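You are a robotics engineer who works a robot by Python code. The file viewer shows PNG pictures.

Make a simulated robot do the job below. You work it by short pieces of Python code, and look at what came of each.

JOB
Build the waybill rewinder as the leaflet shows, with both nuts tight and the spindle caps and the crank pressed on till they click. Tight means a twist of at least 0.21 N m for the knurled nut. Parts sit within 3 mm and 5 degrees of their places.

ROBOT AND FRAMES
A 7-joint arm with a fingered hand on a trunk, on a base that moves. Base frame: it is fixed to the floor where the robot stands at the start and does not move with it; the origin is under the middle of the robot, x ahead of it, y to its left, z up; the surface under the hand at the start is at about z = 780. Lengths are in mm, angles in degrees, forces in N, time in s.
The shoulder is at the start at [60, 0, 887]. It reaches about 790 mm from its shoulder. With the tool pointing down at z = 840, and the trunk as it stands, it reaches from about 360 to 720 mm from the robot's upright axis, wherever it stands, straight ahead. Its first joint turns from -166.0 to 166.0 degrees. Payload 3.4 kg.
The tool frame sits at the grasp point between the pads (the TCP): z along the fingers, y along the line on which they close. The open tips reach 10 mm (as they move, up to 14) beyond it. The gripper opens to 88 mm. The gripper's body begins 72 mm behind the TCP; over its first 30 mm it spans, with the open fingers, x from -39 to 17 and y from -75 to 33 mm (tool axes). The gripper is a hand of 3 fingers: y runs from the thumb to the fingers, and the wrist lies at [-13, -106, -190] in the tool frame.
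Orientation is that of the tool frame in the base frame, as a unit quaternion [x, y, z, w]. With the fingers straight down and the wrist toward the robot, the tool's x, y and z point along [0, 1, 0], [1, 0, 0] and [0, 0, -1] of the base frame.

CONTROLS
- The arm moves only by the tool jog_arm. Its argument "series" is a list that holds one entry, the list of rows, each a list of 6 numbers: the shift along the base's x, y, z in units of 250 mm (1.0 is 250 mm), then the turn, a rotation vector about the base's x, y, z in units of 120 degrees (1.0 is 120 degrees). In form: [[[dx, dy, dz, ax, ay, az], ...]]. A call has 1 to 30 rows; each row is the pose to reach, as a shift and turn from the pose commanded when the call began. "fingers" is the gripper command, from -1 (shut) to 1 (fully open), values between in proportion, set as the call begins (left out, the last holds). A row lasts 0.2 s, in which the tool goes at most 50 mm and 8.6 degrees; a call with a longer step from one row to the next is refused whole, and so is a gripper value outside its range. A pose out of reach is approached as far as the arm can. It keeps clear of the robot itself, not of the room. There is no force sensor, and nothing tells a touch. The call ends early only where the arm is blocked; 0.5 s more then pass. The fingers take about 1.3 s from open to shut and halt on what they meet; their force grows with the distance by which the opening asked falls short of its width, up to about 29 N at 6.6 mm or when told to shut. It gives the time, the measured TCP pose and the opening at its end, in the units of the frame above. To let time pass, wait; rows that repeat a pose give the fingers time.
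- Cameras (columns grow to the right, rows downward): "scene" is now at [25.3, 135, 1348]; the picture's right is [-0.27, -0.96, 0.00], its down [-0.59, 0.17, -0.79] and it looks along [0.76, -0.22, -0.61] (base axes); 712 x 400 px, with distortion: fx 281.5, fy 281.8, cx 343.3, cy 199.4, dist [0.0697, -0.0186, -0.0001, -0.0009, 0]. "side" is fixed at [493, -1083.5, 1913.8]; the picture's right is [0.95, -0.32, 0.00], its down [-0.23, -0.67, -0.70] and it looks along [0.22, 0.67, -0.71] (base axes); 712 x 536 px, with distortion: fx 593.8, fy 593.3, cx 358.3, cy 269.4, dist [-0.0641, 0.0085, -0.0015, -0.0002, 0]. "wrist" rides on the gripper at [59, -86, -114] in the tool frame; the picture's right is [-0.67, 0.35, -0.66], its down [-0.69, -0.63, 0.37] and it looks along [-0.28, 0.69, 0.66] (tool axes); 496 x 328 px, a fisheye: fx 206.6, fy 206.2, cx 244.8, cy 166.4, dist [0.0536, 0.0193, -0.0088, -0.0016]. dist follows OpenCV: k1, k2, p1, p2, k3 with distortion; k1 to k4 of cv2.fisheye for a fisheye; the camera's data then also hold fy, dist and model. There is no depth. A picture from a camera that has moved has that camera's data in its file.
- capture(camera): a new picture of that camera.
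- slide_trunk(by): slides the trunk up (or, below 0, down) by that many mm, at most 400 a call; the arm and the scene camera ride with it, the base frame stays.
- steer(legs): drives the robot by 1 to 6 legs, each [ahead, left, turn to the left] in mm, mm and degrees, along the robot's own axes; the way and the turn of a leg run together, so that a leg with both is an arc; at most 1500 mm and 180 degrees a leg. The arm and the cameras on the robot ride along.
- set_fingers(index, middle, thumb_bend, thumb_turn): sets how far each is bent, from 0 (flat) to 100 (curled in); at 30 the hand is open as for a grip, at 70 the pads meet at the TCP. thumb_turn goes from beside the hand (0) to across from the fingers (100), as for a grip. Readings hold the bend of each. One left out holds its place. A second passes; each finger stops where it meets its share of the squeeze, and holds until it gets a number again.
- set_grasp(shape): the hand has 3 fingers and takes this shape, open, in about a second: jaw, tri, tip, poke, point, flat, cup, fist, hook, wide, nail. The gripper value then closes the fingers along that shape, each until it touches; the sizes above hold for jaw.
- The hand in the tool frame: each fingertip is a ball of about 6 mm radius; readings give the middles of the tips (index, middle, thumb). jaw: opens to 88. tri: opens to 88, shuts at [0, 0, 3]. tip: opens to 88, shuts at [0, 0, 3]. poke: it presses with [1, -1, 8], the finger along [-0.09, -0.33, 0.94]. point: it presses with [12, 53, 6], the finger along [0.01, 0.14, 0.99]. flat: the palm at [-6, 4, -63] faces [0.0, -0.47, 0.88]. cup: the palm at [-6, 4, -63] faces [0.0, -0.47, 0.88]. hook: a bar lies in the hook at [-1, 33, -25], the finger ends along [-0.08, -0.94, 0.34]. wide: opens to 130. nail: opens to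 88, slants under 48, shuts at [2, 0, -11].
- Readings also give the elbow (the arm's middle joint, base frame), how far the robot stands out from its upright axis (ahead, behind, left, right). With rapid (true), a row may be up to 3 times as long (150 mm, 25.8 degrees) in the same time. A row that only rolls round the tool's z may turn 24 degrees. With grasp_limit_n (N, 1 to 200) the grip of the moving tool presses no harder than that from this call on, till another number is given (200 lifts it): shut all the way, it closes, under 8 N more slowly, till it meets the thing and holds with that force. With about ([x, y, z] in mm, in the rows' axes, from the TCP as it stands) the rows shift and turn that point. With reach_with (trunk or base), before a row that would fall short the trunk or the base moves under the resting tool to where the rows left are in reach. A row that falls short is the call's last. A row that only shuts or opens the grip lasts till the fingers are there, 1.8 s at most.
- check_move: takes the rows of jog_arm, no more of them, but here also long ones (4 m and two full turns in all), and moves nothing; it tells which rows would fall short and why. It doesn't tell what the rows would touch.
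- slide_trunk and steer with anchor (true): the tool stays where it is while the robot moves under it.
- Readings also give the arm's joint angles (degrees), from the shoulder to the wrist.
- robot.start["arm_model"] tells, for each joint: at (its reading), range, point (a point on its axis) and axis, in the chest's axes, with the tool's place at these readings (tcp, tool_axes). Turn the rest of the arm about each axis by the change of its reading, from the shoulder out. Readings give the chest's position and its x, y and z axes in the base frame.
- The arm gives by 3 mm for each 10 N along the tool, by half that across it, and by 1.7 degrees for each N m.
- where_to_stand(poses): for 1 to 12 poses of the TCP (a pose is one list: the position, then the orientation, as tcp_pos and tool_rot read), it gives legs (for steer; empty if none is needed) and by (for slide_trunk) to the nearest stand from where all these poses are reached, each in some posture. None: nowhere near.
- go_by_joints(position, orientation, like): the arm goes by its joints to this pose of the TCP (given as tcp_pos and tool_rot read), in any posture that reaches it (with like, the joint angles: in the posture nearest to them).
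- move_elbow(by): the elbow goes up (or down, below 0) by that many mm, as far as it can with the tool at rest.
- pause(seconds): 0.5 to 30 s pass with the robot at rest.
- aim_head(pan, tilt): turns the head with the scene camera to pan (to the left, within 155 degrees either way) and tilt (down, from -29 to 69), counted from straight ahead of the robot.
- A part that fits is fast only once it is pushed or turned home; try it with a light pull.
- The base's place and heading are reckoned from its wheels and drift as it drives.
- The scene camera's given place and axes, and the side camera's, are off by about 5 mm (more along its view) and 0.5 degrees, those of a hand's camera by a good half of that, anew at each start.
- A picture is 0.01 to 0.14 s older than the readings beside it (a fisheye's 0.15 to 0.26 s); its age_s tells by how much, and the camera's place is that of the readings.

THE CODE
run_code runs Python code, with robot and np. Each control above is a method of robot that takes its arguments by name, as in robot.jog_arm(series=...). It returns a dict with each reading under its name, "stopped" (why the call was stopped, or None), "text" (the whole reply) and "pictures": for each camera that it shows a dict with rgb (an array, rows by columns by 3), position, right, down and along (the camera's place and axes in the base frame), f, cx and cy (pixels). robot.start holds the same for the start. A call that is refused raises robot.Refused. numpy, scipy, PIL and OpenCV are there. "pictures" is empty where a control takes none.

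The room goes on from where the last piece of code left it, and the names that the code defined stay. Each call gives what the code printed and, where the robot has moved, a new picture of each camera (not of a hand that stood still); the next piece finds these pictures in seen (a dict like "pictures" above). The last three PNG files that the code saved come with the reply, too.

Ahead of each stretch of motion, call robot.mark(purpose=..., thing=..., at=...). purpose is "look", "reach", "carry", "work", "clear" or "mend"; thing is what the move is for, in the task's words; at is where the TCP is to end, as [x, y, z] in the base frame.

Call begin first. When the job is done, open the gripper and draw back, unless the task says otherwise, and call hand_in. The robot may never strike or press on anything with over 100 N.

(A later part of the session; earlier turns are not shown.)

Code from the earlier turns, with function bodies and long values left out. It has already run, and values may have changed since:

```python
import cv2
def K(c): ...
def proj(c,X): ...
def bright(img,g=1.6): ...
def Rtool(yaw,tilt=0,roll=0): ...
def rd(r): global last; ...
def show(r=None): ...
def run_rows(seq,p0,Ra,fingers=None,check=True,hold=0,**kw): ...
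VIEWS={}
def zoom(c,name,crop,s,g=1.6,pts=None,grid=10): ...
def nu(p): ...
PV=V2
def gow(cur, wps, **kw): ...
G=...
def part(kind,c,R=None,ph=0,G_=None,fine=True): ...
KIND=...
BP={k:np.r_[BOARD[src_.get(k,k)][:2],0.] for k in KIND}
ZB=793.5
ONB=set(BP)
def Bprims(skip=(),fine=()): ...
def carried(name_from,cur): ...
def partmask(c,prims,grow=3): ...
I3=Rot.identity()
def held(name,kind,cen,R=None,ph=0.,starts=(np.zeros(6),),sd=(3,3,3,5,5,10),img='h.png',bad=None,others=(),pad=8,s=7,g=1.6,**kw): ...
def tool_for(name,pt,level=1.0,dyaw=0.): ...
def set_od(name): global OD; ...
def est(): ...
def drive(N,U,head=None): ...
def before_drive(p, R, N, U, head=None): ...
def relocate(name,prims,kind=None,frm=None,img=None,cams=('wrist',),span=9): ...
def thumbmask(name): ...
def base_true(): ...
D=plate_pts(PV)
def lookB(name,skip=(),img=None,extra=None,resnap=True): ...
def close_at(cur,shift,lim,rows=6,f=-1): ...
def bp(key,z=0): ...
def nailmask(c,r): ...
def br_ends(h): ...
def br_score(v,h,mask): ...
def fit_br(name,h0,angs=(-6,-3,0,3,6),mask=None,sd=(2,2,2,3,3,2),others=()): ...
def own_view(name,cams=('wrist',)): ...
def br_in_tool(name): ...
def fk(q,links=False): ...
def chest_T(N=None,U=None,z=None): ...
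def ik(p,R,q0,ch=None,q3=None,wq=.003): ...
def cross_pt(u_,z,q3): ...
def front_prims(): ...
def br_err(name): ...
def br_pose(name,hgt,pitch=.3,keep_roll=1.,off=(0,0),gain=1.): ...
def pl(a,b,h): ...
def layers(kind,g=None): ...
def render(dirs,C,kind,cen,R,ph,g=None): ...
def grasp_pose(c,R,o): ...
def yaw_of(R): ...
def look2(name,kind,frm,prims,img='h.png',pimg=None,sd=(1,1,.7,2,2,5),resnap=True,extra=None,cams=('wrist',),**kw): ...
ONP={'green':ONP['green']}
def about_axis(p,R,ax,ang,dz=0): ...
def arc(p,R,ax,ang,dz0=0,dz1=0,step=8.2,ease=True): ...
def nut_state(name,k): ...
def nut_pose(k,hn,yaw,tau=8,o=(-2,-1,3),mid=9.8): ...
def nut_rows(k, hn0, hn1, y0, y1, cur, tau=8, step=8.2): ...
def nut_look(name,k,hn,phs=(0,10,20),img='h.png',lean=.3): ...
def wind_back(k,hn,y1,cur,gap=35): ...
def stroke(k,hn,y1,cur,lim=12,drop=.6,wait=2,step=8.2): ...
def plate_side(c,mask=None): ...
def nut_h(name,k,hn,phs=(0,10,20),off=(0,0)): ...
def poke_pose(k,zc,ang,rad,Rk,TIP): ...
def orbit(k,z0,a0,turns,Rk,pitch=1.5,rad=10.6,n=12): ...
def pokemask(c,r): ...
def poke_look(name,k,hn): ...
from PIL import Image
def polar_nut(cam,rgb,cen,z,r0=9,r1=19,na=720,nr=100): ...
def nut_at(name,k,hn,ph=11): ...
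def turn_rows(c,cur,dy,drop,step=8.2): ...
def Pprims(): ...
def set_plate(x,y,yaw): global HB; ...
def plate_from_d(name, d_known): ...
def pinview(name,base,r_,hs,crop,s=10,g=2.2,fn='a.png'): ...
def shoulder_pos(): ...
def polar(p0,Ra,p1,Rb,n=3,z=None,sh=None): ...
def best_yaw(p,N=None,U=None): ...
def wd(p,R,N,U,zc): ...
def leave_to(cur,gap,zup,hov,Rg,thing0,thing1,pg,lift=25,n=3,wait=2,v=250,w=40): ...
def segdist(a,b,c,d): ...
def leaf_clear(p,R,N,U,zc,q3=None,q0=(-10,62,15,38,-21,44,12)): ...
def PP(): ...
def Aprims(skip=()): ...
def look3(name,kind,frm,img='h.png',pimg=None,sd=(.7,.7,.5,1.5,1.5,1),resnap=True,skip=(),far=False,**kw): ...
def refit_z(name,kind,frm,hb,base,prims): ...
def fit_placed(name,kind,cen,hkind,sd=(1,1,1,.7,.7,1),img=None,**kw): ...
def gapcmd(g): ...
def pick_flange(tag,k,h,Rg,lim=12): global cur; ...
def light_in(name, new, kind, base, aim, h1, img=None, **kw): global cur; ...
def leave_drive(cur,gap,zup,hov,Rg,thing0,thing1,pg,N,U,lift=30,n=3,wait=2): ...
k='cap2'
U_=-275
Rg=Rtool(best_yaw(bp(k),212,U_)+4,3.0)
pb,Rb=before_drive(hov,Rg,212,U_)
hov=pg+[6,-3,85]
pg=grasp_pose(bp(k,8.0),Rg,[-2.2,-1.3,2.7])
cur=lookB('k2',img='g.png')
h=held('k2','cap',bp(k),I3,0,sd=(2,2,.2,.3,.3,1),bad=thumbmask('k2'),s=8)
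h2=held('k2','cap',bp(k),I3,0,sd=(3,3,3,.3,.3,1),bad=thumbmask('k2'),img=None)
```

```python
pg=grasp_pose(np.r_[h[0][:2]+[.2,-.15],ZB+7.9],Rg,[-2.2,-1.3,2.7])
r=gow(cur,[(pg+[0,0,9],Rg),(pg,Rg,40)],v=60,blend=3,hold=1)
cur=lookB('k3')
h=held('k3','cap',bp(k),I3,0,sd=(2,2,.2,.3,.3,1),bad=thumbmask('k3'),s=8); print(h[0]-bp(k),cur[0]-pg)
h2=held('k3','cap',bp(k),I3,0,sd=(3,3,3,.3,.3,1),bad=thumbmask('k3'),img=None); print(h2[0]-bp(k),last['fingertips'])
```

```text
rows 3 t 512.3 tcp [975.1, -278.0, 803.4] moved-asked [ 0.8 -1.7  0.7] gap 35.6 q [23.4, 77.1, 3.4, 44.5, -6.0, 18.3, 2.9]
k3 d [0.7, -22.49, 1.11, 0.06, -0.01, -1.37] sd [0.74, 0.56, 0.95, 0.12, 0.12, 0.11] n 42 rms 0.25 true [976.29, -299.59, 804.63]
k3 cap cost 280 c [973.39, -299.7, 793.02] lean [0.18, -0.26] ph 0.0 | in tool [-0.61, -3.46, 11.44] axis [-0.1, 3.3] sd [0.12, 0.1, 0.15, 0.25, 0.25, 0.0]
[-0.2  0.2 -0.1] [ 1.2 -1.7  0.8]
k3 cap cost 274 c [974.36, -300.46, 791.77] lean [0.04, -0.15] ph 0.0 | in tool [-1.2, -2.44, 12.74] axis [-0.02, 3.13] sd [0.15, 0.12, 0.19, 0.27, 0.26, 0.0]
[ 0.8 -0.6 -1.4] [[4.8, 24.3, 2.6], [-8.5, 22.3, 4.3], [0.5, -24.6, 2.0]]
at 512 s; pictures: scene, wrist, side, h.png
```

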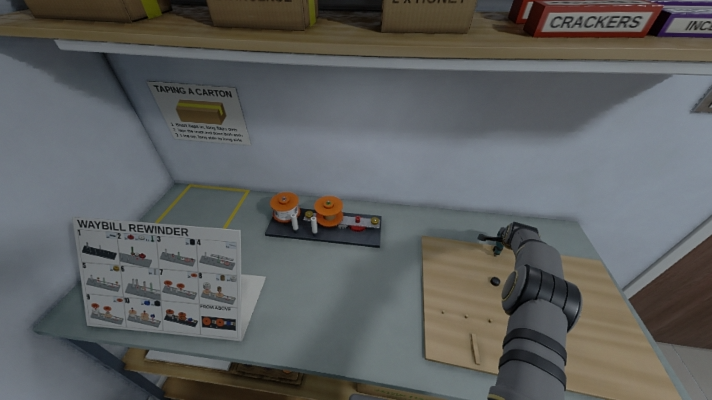

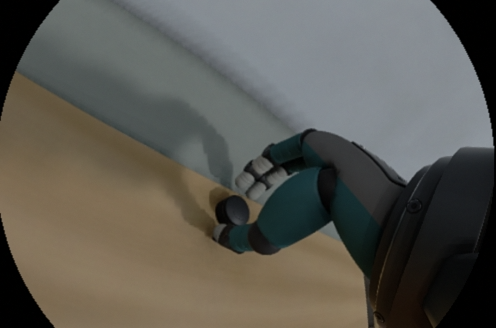

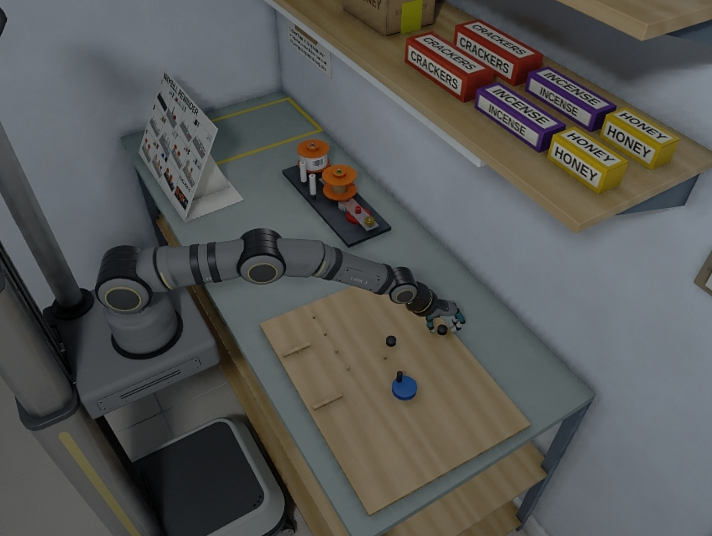

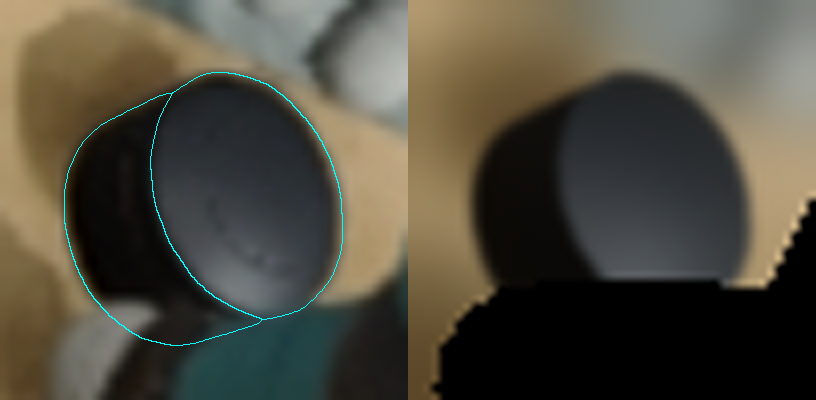

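```python
G['cap_r']=11.5
r=close_at(cur,[-1.3,1.8,-1.1],12,rows=6)
cur=lookB('k4',skip=(k,),extra=partmask(VIEWS['k3']['cam'],part('cap',bp(k)),8))
h=held('k4','cap',bp(k),I3,0,sd=(2,2,2,2,2,1),bad=thumbmask('k4'),s=9); print(h[0]-bp(k),last['fingertips'])
```

```text
t 514.0 gap 19.0 tips [[4.8, 12.3, 1.4], [-9.0, 14.1, 3.2], [-0.3, -15.4, 2.0]] None
k4 d [-0.74, -22.73, 0.84, 0.05, 0.0, -1.33] sd [1.16, 2.96, 1.41, 0.12, 0.12, 0.13] n 23 rms 0.14 true [973.41, -298.36, 803.72]
k4 cap cost 319 c [971.93, -301.0, 793.98] lean [-1.03, -1.03] ph 0.0 | in tool [-2.87, -1.55, 9.67] axis [-1.07, 2.26] sd [0.22, 0.18, 0.29, 0.66, 0.84, 0.0]
[-1.6 -1.1  0.8] [[4.8, 12.3, 1.4], [-9.0, 14.1, 3.2], [-0.3, -15.4, 2.0]]
at 514 s; pictures: scene, wrist, side, h.png
```

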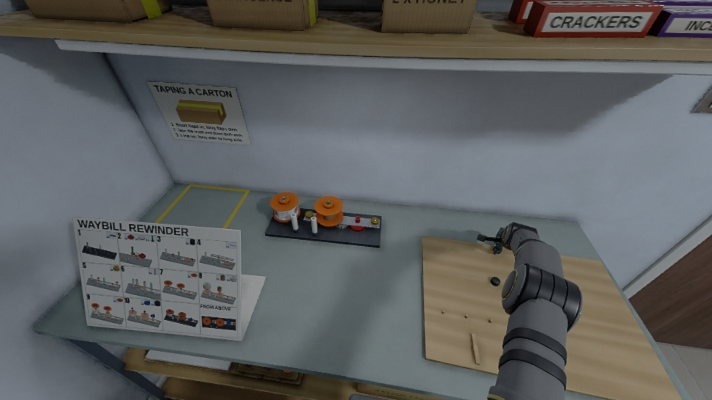

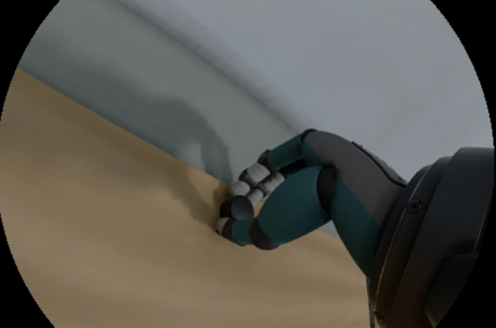

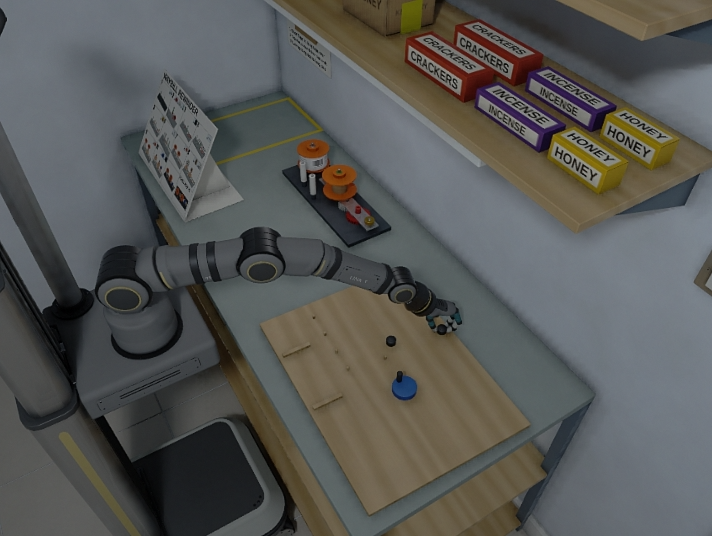

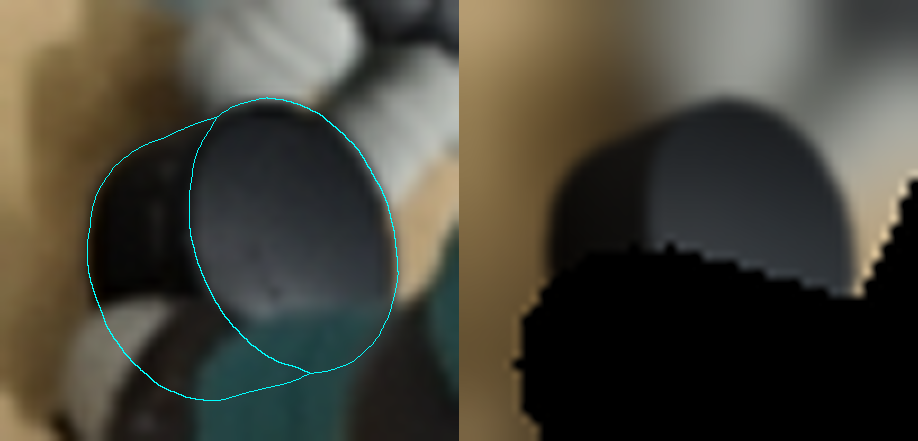

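```python
ONB.discard(k); U_=108
set_od('u9'); cur=est(); print(nu(base_true()[0]),base_true()[1])
y=best_yaw(D['sup_t'],213,U_)+7; Rt=Rtool(y,2.5); o_=VIEWS['k4']['inhand'][0]; tg=D['sup_t']+[0,0,21]-Rt.apply(o_)
robot.mark(purpose='carry',thing='first spindle cap',at=[float(x) for x in tg-[0,0,30]])
pb,Rb=before_drive(tg+[-3,-3,0],Rt,214,U_); up=cur[0]+[0,0,70]
r=gow(cur,[(cur[0]+[0,0,22],None,70),(up,None)]+polar(up+[0,0,15],cur[1],pb,Rb,2)+[(pb,Rb)],v=250,w=38,blend=40)
r=drive(214,U_); show(r)
cur=look3('k5','cap','k4',far=True,pimg='g.png',sd=(1,1,.6,2,2,1),s=9); h=VIEWS['k5']['held']; print(h[0]-D['sup_t'],last['fingertips'],nu(base_true()[0]))
```

```text
[ 210.3 -271.7   -0.3] 12.766388795568623
rows 13 t 517.8 tcp [934.0, 71.3, 929.2] moved-asked [ 1.8 -0.4 -1.3] gap 16.1 q [-4.1, 64.7, 9.9, 43.4, -9.1, 33.0, 0.0]
drove [4.0, 379.3] 0.0 -> nu [214.3 110.7] 12.95 t 520.2 None
t 520.2 tcp [848.6, 446.3, 929.2] rot [0.537, 0.843, 0.019, 0.01] gap 18.0 bend [66.0, 63.0, 61.0, 100.0] 
  q [-4.0, 64.8, 10.0, 43.4, -9.1, 33.0, -0.1] base [177.0, 164.0, 13.7] chest [177.0, 163.3, 1095.9] stopped None
k5 d [10.17, -17.92, -1.74, -0.2, -0.09, -1.0] sd [0.11, 0.1, 0.17, 0.06, 0.06, 0.05] n 426 rms 0.32 true [859.66, 426.2, 929.15]
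k5 cap cost 261 c [860.98, 422.69, 920.5] lean [0.35, 1.54] ph 0.0 | in tool [-3.76, -0.57, 8.63] axis [1.37, 3.28] sd [0.26, 0.09, 0.24, 0.81, 0.87, 0.0]
[ 3.6  0.1 21.1] [[4.8, 10.7, 3.2], [-9.0, 14.1, 3.2], [-0.3, -15.4, 2.0]] [212.5 113.3  -1.7]
at 520 s; pictures: scene, wrist, side, g.png, h.png
```

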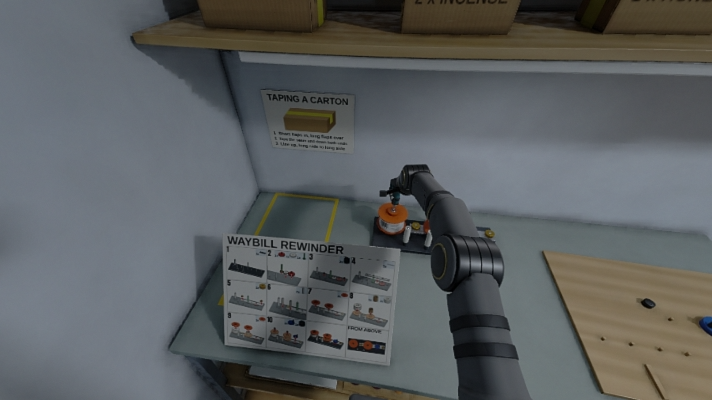

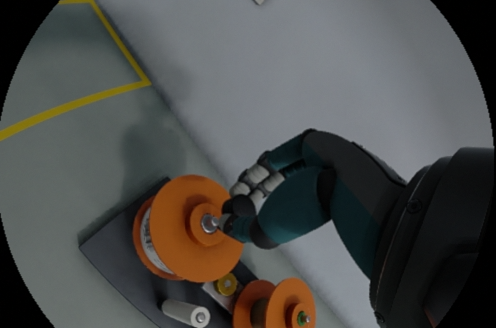

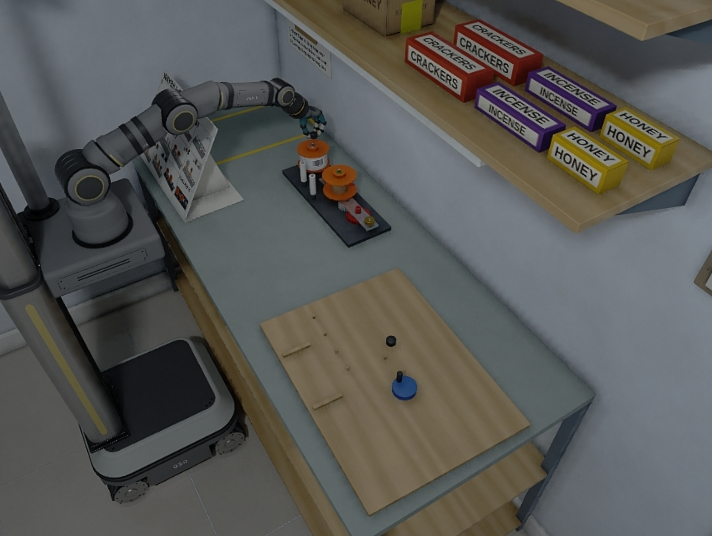

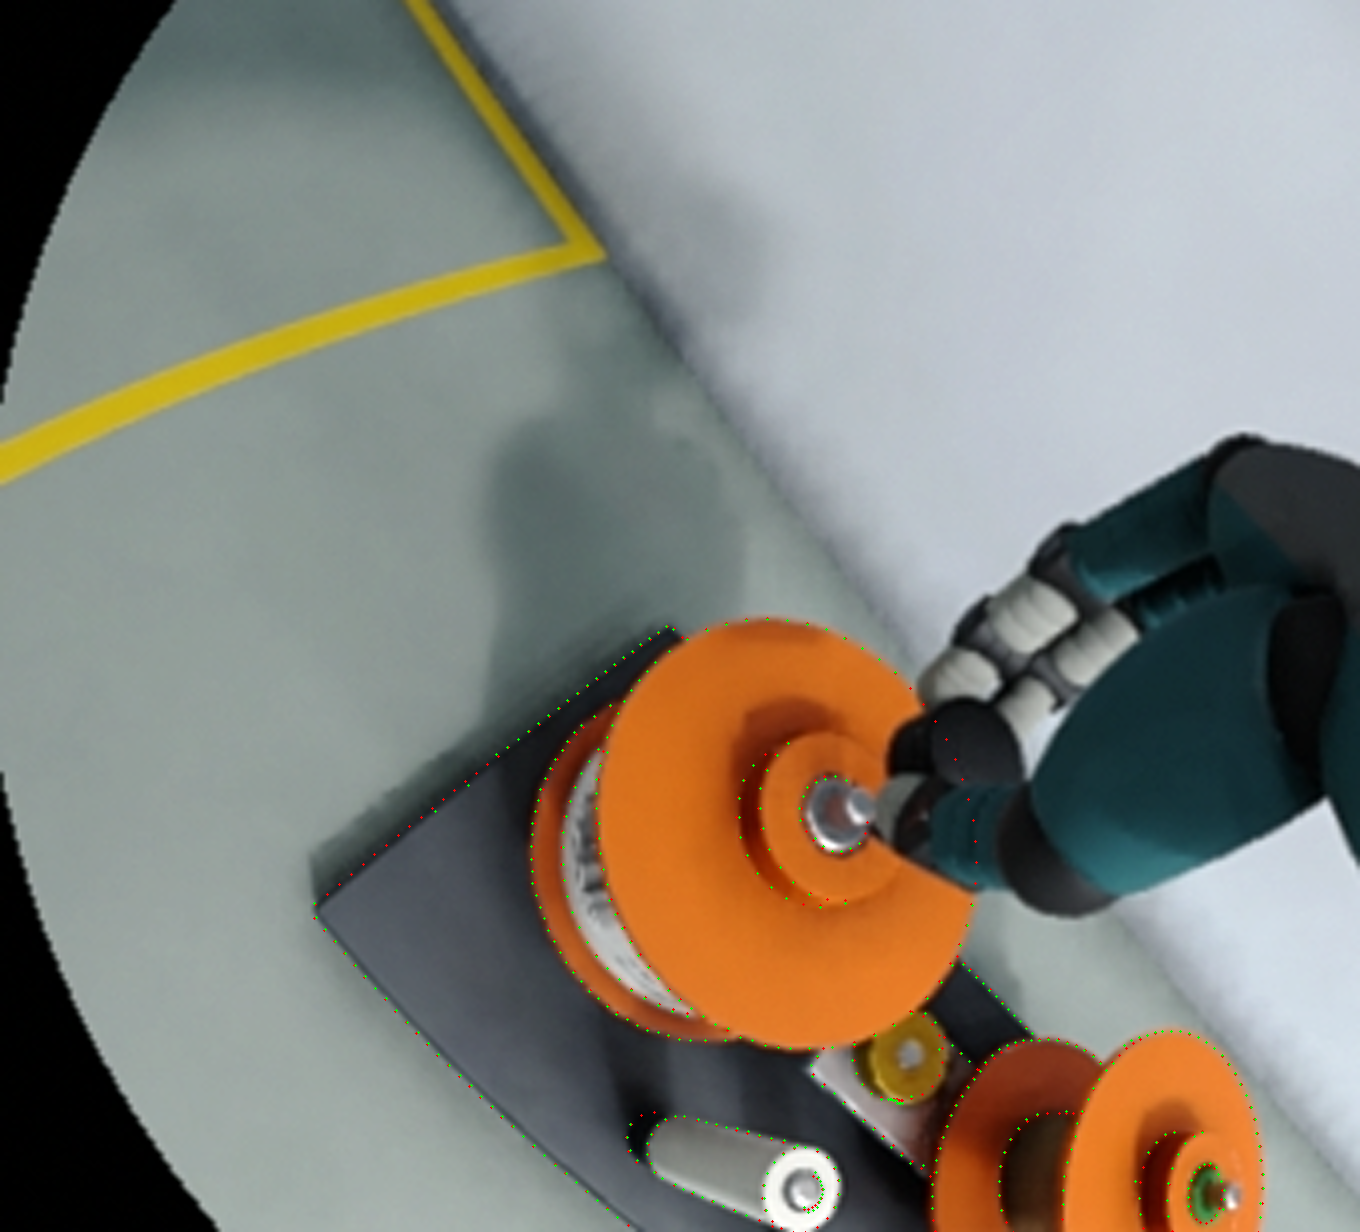

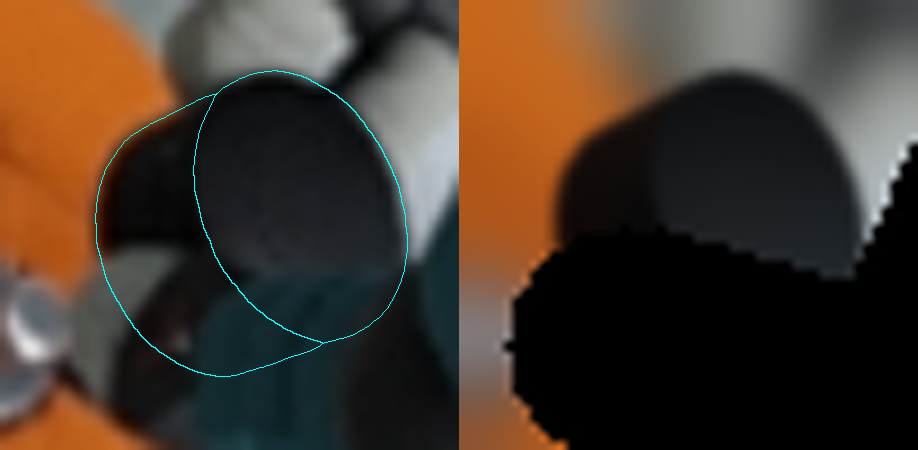

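```python
tg,Rt=tool_for('k5',D['sup_b']+[-.5,-1.0,110],level=.4)
r=gow(cur,[(tg,Rt)],v=55,hold=1)
cur=look3('k6','cap','k5',sd=(1,1,.6,2,2,1),s=9); h=VIEWS['k6']['held']; print(h[0]-D['sup_b'],last['fingertips'],last['bend'])
ims=[]
for nm in ('k5','k6'):
    c=VIEWS[nm]['cam']; a=np.radians(np.arange(0,360,12)); rg=lambda z,r_:D['sup_b']+np.c_[r_*np.cos(a),r_*np.sin(a),np.full(len(a),z)]
    ims.append(zoom(c,None,(195,185,265,250),10,1.6,[(proj(c,rg(96.8,8.2)),(0,255,0)),(proj(c,rg(106,4)),(0,160,255))]))
Image.fromarray(np.hstack(ims)).save('a.png')
```

```text
rows 3 t 522.1 tcp [844.1, 445.4, 913.0] moved-asked [-0.3  0.3  0.3] gap 17.3 q [-3.6, 64.4, 10.0, 47.5, -9.0, 28.8, 0.1]
k6 d [10.61, -20.12, 0.07, -0.2, -0.01, -0.95] sd [0.11, 0.1, 0.16, 0.06, 0.06, 0.05] n 417 rms 0.35 true [856.5, 423.79, 912.78]
k6 cap cost 292 c [858.05, 420.01, 904.05] lean [-0.07, 0.16] ph 0.0 | in tool [-4.18, -0.55, 8.67] axis [0.77, 2.82] sd [0.38, 0.11, 0.31, 0.73, 0.74, 0.0]
[  0.7  -2.6 110.1] [[4.8, 10.7, 3.2], [-9.0, 14.1, 3.2], [-1.1, -16.1, 2.4]] [66.0, 63.0, 61.0, 100.0]
at 522 s; pictures: scene, wrist, side, h.png, a.png
```

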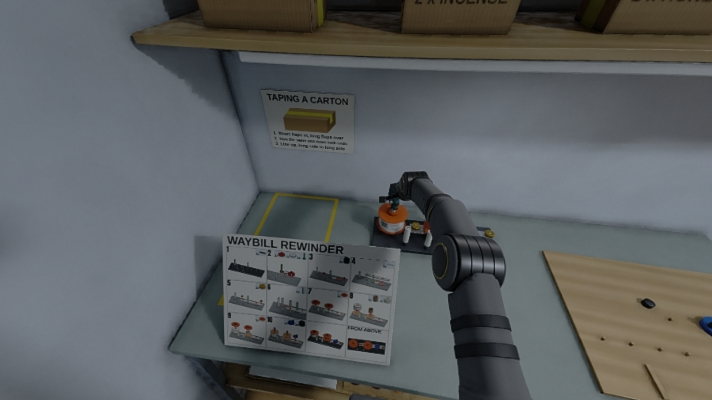

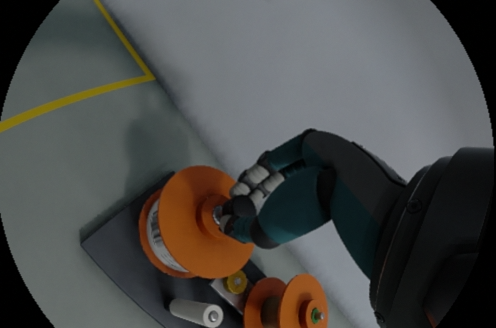

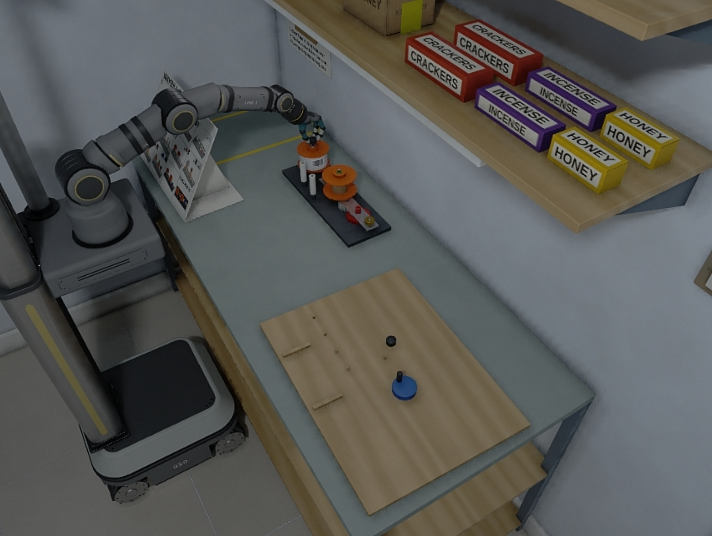

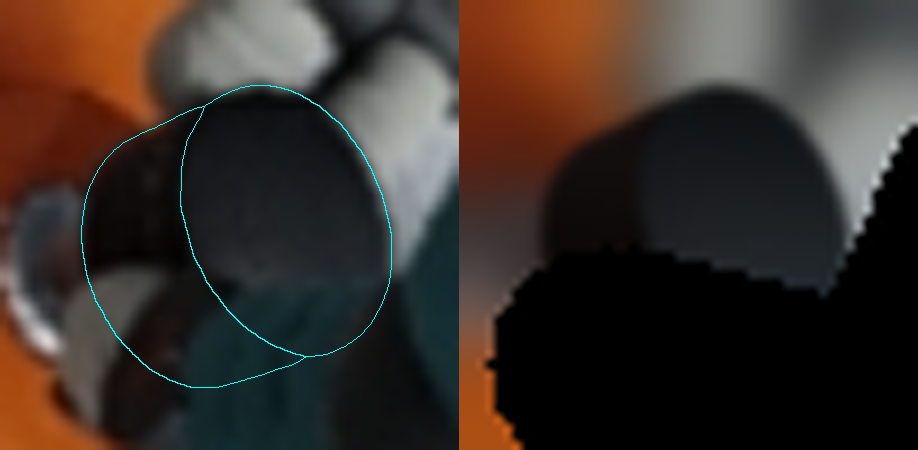

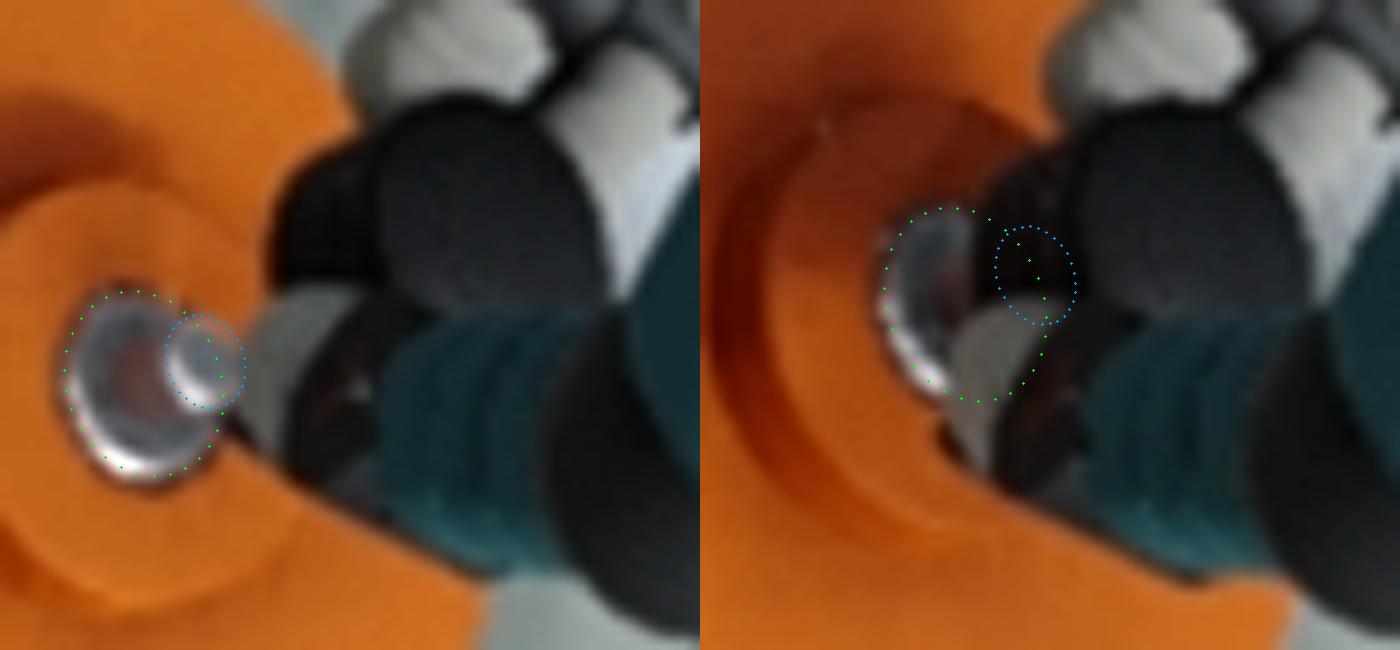

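```python
import inspect
print(cur[0], cur[1].as_quat(), yaw_of(cur[1]))
for k in KIND: print(k, KIND[k])
print(ONP, ONB)
print(D['sup_b'],D['sup_t'],D['lo_b'],D['lo_t'],D['re_b'])
print(VIEWS['k6']['held'])
print(last['fingertips'], last['finger_gap'])
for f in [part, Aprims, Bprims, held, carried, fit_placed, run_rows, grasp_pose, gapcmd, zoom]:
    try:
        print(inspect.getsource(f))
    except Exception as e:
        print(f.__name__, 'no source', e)
```

```text
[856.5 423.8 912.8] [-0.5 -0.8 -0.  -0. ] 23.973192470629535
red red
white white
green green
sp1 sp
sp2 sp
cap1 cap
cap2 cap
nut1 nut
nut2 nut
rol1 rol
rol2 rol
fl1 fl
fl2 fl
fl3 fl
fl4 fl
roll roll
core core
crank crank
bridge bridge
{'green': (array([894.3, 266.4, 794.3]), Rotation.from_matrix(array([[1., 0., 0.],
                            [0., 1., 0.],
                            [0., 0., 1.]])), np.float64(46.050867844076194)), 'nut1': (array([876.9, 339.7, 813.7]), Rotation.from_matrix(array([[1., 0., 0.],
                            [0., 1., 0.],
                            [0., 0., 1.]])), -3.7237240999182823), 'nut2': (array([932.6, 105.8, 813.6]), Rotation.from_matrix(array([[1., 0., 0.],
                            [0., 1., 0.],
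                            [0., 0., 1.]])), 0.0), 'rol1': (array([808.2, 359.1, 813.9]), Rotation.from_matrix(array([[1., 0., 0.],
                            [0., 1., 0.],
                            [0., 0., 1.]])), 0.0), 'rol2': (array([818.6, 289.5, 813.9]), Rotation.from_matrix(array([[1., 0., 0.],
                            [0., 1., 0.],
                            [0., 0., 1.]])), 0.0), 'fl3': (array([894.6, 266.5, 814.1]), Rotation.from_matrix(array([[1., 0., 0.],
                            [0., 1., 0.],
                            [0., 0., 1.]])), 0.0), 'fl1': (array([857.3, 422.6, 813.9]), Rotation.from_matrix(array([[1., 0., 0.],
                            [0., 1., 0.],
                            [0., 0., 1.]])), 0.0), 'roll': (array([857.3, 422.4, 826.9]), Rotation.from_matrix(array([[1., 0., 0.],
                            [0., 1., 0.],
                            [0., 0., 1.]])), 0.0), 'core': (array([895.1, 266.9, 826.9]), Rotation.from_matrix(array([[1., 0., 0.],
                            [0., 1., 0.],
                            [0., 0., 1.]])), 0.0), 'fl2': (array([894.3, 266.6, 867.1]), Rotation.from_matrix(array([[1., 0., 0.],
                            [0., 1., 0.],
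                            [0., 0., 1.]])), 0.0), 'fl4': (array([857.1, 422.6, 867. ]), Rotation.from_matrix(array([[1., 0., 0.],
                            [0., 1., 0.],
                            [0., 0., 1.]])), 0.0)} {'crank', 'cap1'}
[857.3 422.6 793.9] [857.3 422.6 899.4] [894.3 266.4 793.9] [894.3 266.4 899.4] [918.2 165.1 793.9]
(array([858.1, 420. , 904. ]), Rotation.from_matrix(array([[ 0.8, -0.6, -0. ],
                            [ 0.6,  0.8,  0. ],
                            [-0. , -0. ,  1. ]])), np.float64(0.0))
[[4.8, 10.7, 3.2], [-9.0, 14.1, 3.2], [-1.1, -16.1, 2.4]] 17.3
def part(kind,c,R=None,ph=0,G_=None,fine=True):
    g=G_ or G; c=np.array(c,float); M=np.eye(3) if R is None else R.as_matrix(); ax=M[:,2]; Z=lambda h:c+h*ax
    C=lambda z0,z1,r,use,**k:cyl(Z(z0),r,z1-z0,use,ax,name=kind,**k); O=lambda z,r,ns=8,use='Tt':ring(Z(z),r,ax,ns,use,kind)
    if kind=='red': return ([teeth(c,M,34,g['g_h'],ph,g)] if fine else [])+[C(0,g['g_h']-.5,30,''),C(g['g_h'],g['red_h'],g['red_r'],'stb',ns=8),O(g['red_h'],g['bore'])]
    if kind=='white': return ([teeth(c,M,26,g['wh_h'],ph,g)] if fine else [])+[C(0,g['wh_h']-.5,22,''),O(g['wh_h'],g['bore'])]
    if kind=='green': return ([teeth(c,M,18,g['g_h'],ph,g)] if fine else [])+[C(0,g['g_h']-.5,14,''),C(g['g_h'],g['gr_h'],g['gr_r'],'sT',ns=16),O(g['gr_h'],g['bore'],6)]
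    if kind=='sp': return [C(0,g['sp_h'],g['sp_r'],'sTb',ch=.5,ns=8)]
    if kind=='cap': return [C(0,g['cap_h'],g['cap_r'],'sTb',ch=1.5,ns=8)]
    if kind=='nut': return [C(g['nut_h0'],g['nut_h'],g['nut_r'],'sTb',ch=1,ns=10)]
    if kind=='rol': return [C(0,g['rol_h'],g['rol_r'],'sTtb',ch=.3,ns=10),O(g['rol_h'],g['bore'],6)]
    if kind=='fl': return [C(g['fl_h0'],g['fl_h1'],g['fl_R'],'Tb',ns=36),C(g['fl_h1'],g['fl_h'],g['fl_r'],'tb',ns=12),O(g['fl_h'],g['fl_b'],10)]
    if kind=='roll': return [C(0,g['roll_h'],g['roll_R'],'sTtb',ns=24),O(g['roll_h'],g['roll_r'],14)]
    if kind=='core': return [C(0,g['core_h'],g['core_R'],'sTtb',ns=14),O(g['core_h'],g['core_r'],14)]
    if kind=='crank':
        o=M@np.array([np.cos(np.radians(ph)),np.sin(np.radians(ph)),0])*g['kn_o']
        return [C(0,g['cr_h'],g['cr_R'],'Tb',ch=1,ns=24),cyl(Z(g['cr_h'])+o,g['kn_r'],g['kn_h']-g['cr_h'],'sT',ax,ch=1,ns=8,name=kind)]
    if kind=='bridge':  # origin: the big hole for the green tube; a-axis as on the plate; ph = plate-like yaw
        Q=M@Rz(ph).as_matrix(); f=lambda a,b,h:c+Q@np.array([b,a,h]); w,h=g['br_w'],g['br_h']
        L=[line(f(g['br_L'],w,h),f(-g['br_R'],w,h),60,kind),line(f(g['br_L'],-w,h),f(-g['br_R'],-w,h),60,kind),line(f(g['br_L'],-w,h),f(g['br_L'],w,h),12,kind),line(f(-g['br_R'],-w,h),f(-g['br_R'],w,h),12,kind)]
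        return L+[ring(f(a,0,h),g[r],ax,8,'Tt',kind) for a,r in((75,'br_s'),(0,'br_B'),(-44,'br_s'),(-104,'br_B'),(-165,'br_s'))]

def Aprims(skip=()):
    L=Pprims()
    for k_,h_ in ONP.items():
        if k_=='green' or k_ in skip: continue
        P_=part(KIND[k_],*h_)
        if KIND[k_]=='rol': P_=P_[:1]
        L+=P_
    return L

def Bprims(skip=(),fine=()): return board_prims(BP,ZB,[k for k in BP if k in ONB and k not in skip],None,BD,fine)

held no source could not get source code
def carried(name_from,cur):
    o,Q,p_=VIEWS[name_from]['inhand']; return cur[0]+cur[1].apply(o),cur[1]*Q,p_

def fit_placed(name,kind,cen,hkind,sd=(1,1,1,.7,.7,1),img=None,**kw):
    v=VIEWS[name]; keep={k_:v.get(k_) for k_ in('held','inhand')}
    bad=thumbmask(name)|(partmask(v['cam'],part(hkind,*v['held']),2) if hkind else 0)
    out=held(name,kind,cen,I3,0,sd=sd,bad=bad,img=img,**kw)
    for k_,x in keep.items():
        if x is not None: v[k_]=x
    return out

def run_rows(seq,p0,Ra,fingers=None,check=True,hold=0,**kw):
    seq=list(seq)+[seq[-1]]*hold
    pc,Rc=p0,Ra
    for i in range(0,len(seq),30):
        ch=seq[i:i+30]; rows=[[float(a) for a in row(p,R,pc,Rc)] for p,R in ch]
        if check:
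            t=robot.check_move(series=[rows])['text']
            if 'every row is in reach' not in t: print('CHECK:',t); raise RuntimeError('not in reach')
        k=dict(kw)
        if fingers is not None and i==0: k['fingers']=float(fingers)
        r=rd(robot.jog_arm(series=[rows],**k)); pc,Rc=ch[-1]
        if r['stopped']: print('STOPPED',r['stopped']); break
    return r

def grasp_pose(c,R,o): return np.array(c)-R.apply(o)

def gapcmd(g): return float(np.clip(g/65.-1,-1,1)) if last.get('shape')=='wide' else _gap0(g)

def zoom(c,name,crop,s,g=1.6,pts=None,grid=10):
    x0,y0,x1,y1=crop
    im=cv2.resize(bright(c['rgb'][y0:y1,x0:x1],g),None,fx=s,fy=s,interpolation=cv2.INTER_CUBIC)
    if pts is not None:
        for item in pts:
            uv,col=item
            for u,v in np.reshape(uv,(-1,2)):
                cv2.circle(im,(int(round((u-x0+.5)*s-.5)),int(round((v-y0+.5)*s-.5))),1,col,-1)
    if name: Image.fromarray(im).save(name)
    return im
at 522 s; pictures: none, as the robot has not moved
```

View /tmp/h.png

```text
The path /tmp/h.png does not exist. Please provide a valid path.
```

```python
print({k:v for k,v in G.items() if k.startswith(('cap','cr','kn','red','fl','pin','sup'))})
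v=VIEWS['k6']; c=v['cam']
uv=proj(c,np.array([v['held'][0]]))[0]; print(uv)
x0,y0=int(uv[0])-45,int(uv[1])-40
zoom(c,'z.png',(x0,y0,x0+90,y0+80),10)
Image.fromarray(cv2.resize(bright(c['rgb'],1.4),None,fx=2,fy=2,interpolation=cv2.INTER_CUBIC)).save('w.png')
import os; print(os.getcwd())
```

```text
{'red_r': 8.166176058755104, 'red_h': 36.1758656921776, 'cap_r': 11.5, 'cap_h': 13.73093334654545, 'fl_R': 50.0, 'fl_r': 18.826482210099435, 'fl_h0': 12.415339950410067, 'fl_h1': 12.711339068783627, 'fl_h': 22.816474068092738, 'fl_b': 8.601293599121771, 'cr_R': 28.108037918977416, 'cr_h': 13.222746353768883, 'kn_r': 6.1629390041999, 'kn_h': 41.66797933962193, 'kn_o': 19.06569805191913}
[233.6 213.1]
/workdir/runs/start0
at 522 s; pictures: z.png, w.png
```

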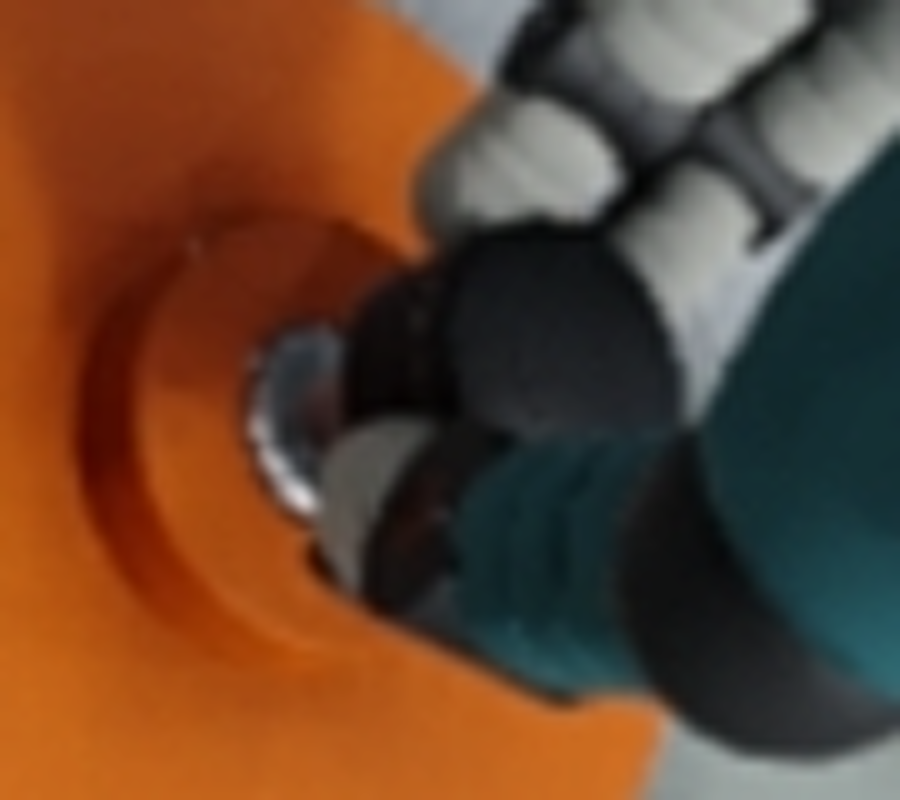

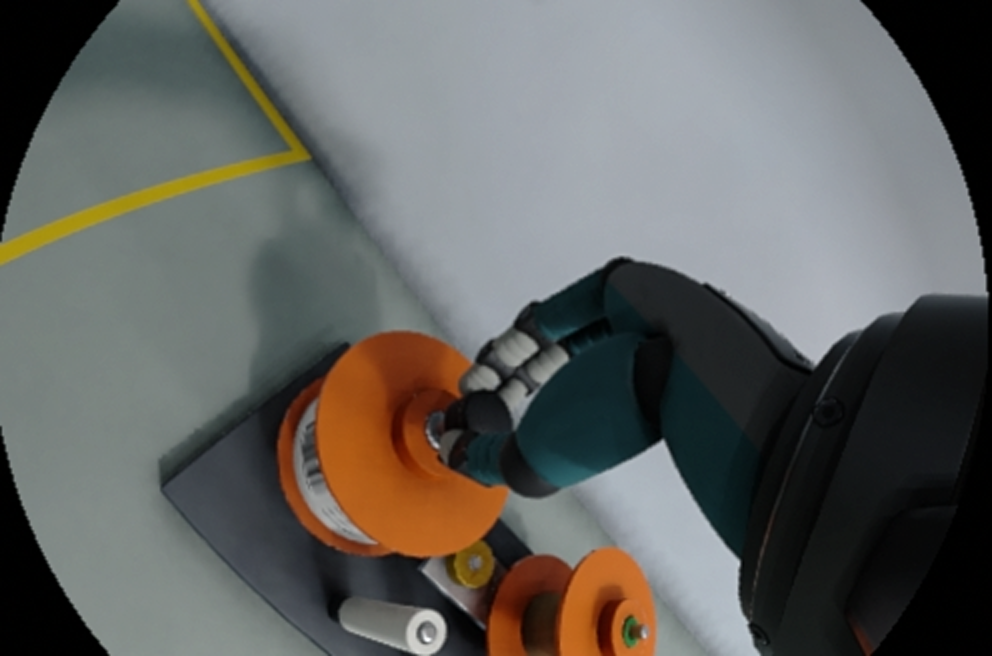

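```python
h=light_in('k6','k7','cap',D['sup_b'],np.array([0,0]),103,s=9,img='h.png')
print(cur[0], VIEWS['k7']['inhand'][0])
```

```text
k7 d [12.05, -20.16, 0.21, -0.18, 0.05, -1.01] sd [0.11, 0.09, 0.15, 0.06, 0.06, 0.05] n 400 rms 0.36 true [855.48, 427.05, 907.26]
k7 cap cost 218 c [857.19, 423.05, 898.65] lean [-0.4, 0.5] ph 0.0 | in tool [-4.44, -0.48, 8.56] axis [1.21, 2.62] sd [0.34, 0.13, 0.27, 0.77, 0.82, 0.0]
part [ -0.1   0.5 104.7] short [-0.3  0.7  1.6] [[4.8, 10.7, 3.2], [-9.0, 14.1, 3.2], [-0.3, -15.6, 1.8]]
[855.5 427.1 907.3] [-4.4 -0.5  8.6]
at 523 s; pictures: scene, wrist, side, h.png
```

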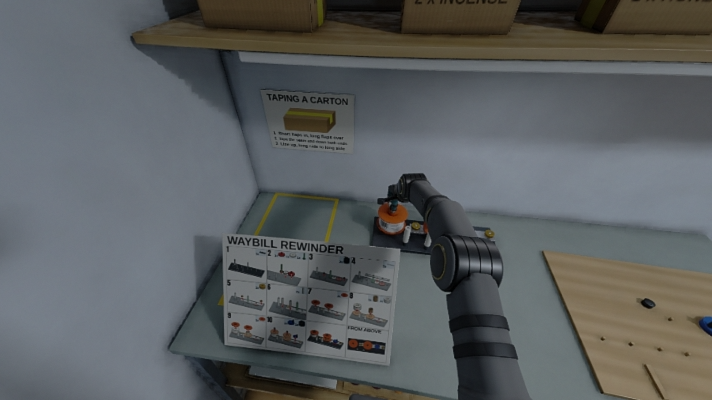

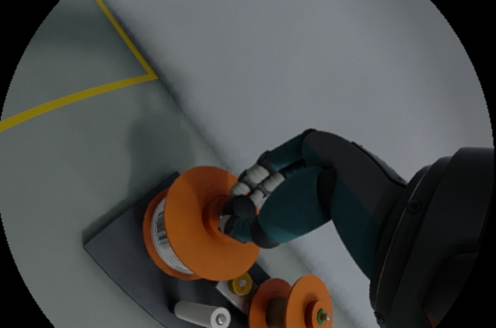

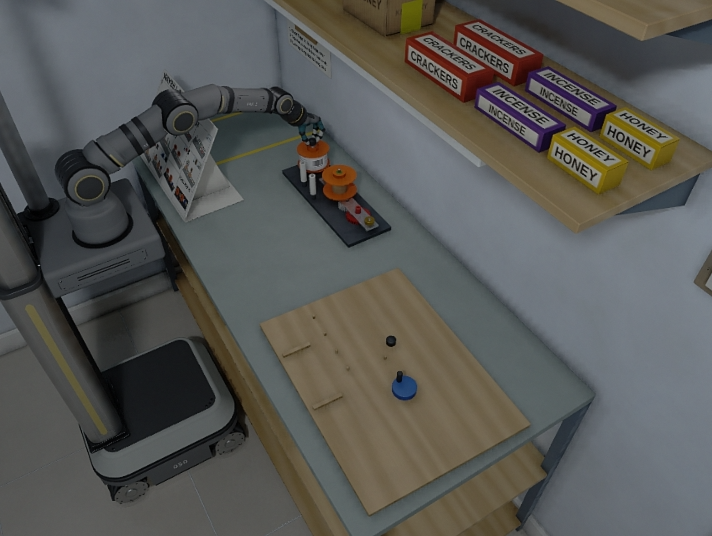

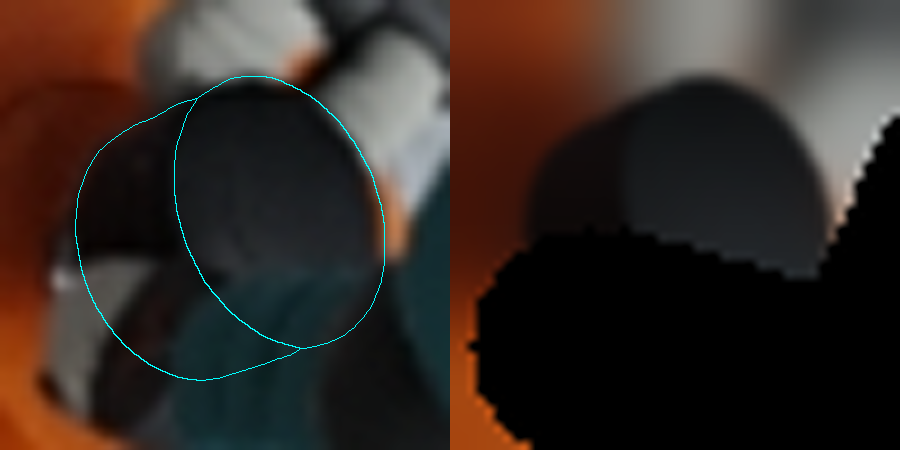

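```python
ks=list(VIEWS.keys()); print(ks[-16:])
for k in ks[-12:]:
    v=VIEWS[k]
    print(k, 'true', v['true'][0] if 'true' in v else None, 'held', v['held'][0] if v.get('held') else None, 'inhand', v['inhand'][0] if v.get('inhand') else None, v['r']['fingertips'])
print(BP['cap1'],BP['cap2'],ZB)
print(PV)
print({k:round(float(v),2) for k,v in G.items()})
v=VIEWS['k7']; c=v['cam']
uv=proj(c,np.array([v['held'][0]]))[0]; print(uv)
x0,y0=int(uv[0])-45,int(uv[1])-40
zoom(c,'z.png',(x0,y0,x0+90,y0+80),10,g=2.2)
```

```text
['u1', 'u2', 'u3', 'u4', 'u5', 'u6', 'u7', 'u8', 'u9', 'k1', 'k2', 'k3', 'k4', 'k5', 'k6', 'k7']
u5 true [857.4 426.5 922.8] held [855.9 423.  901. ] inhand [-2.8 -3.2 21.7] [[5.5, 17.4, 4.1], [-9.8, 17.7, 2.8], [0.8, -24.2, 2.5]]
u6 true [858.4 425.8 918.9] held [857.1 422.2 897.1] inhand [-2.9 -3.1 21.8] [[5.5, 17.4, 4.1], [-9.8, 17.7, 2.8], [0.8, -24.2, 2.5]]
u7 true [857.9 426.4 911.6] held [856.2 423.1 889.7] inhand [-2.5 -3.3 21.8] [[5.5, 17.4, 4.1], [-9.8, 17.7, 2.8], [0.7, -23.5, 3.7]]
u8 true [858.3 426.1 897.6] held [856.7 422.9 875.5] inhand [-2.4 -3.2 22. ] [[5.5, 17.4, 4.1], [-9.8, 18.3, 3.0], [0.7, -23.5, 3.7]]
u9 true [858.2 425.7 889.8] held [856.6 422.5 867.6] inhand [-2.4 -3.2 22. ] [[5.2, 16.6, 3.2], [-10.3, 17.5, 4.2], [0.5, -23.4, 3.1]]
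k1 true [ 974.  -298.2  886.8] held [ 973.5 -299.9  793.1] inhand [-1.5 -5.4 93.5] [[5.2, 28.5, 3.9], [-8.9, 28.8, 2.6], [-0.3, -30.1, 1.0]]
k2 true [ 974.3 -296.4  819.8] held [ 974.2 -300.4  791.9] inhand [-3.9 -0.9 27.9] [[4.8, 24.3, 2.6], [-9.6, 23.8, 2.7], [0.5, -24.6, 2.0]]
k3 true [ 976.3 -299.6  804.6] held [ 974.4 -300.5  791.8] inhand [-1.2 -2.4 12.7] [[4.8, 24.3, 2.6], [-8.5, 22.3, 4.3], [0.5, -24.6, 2.0]]
k4 true [ 973.4 -298.4  803.7] held [ 971.9 -301.   794. ] inhand [-2.9 -1.5  9.7] [[4.8, 12.3, 1.4], [-9.0, 14.1, 3.2], [-0.3, -15.4, 2.0]]
k5 true [859.7 426.2 929.2] held [861.  422.7 920.5] inhand [-3.8 -0.6  8.6] [[4.8, 10.7, 3.2], [-9.0, 14.1, 3.2], [-0.3, -15.4, 2.0]]
k6 true [856.5 423.8 912.8] held [858.1 420.  904. ] inhand [-4.2 -0.6  8.7] [[4.8, 10.7, 3.2], [-9.0, 14.1, 3.2], [-1.1, -16.1, 2.4]]
k7 true [855.5 427.1 907.3] held [857.2 423.  898.6] inhand [-4.4 -0.5  8.6] [[4.8, 10.7, 3.2], [-9.0, 14.1, 3.2], [-0.3, -15.6, 1.8]]
[ 845.3 -292.     0. ] [ 973.5 -299.9    0. ] 793.131279969431
{'x': 894.2761654582787, 'y': 266.3722787105445, 'yaw': 13.307180683020025, 'z': 793.9433527940998, 'a_sup': 160.5076381446979, 'a_sL': 75.32155618831973, 'a_id': -44.02649045593286, 'a_re': -104.04178385228191, 'a_sR': -165.59777663949959, 'a_rA': 110.02034928406363, 'b_rA': -62.4214539497278, 'a_rB': 39.89887304880798, 'b_rB': -68.32219444067401, 'h_sup': 105.5, 'h_s': 37.10215056002719, 'h_lo': 105.5, 'h_id': 26.4819927269899, 'h_re': 32.62446492529883, 'h_r': 86.43832034648091, 'aL': 220.154524650086, 'aR': -189.67370029833933, 'bF': -85.44559945076203, 'bB': 59.35810301511426, 'th': 11.496886959186014, 'r_boss': 20.172721875559365, 'h_boss': 19.56661726273319, 'r_sup': 8.426981805966847, 'h_sh': 94.0, 'r_p': 3.8586585632362116, 'r_rb': 8.036131736450503, 'h_rb':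 18.0, 'r_r': 4.152014105280163}
{'tw': 1.37, 'ded': 1.85, 'g_h': 10.22, 'red_r': 8.17, 'red_h': 36.18, 'bore': 4.3, 'gr_r': 7.88, 'gr_h': 95.75, 'sp_r': 8.62, 'sp_h': 12.94, 'cap_r': 11.5, 'cap_h': 13.73, 'nut_r': 13.8, 'nut_h': 15.0, 'nut_h0': 5.4, 'rol_r': 9.13, 'rol_h': 64.12, 'fl_R': 50.0, 'fl_r': 18.83, 'fl_h0': 12.42, 'fl_h1': 12.71, 'fl_h': 22.82, 'fl_b': 8.6, 'roll_R': 42.98, 'roll_r': 19.58, 'roll_h': 49.91, 'core_R': 23.3, 'core_r': 19.42, 'core_h': 50.0, 'cr_R': 28.11, 'cr_h': 13.22, 'kn_r': 6.16, 'kn_h': 41.67, 'kn_o': 19.07, 'br_w': 20.09, 'br_L': 93.12, 'br_R': 183.08, 'br_h': 5.14, 'br_B': 9.11, 'br_s': 4.35, 'wh_h': 10.0, 'slope': 0.36, 'add': 1.34, 'nut_R': 14.25, 'nut_b': 4.35, 'nut_r0': 7.0}
[233.9 213.2]
at 523 s; pictures: z.png
```

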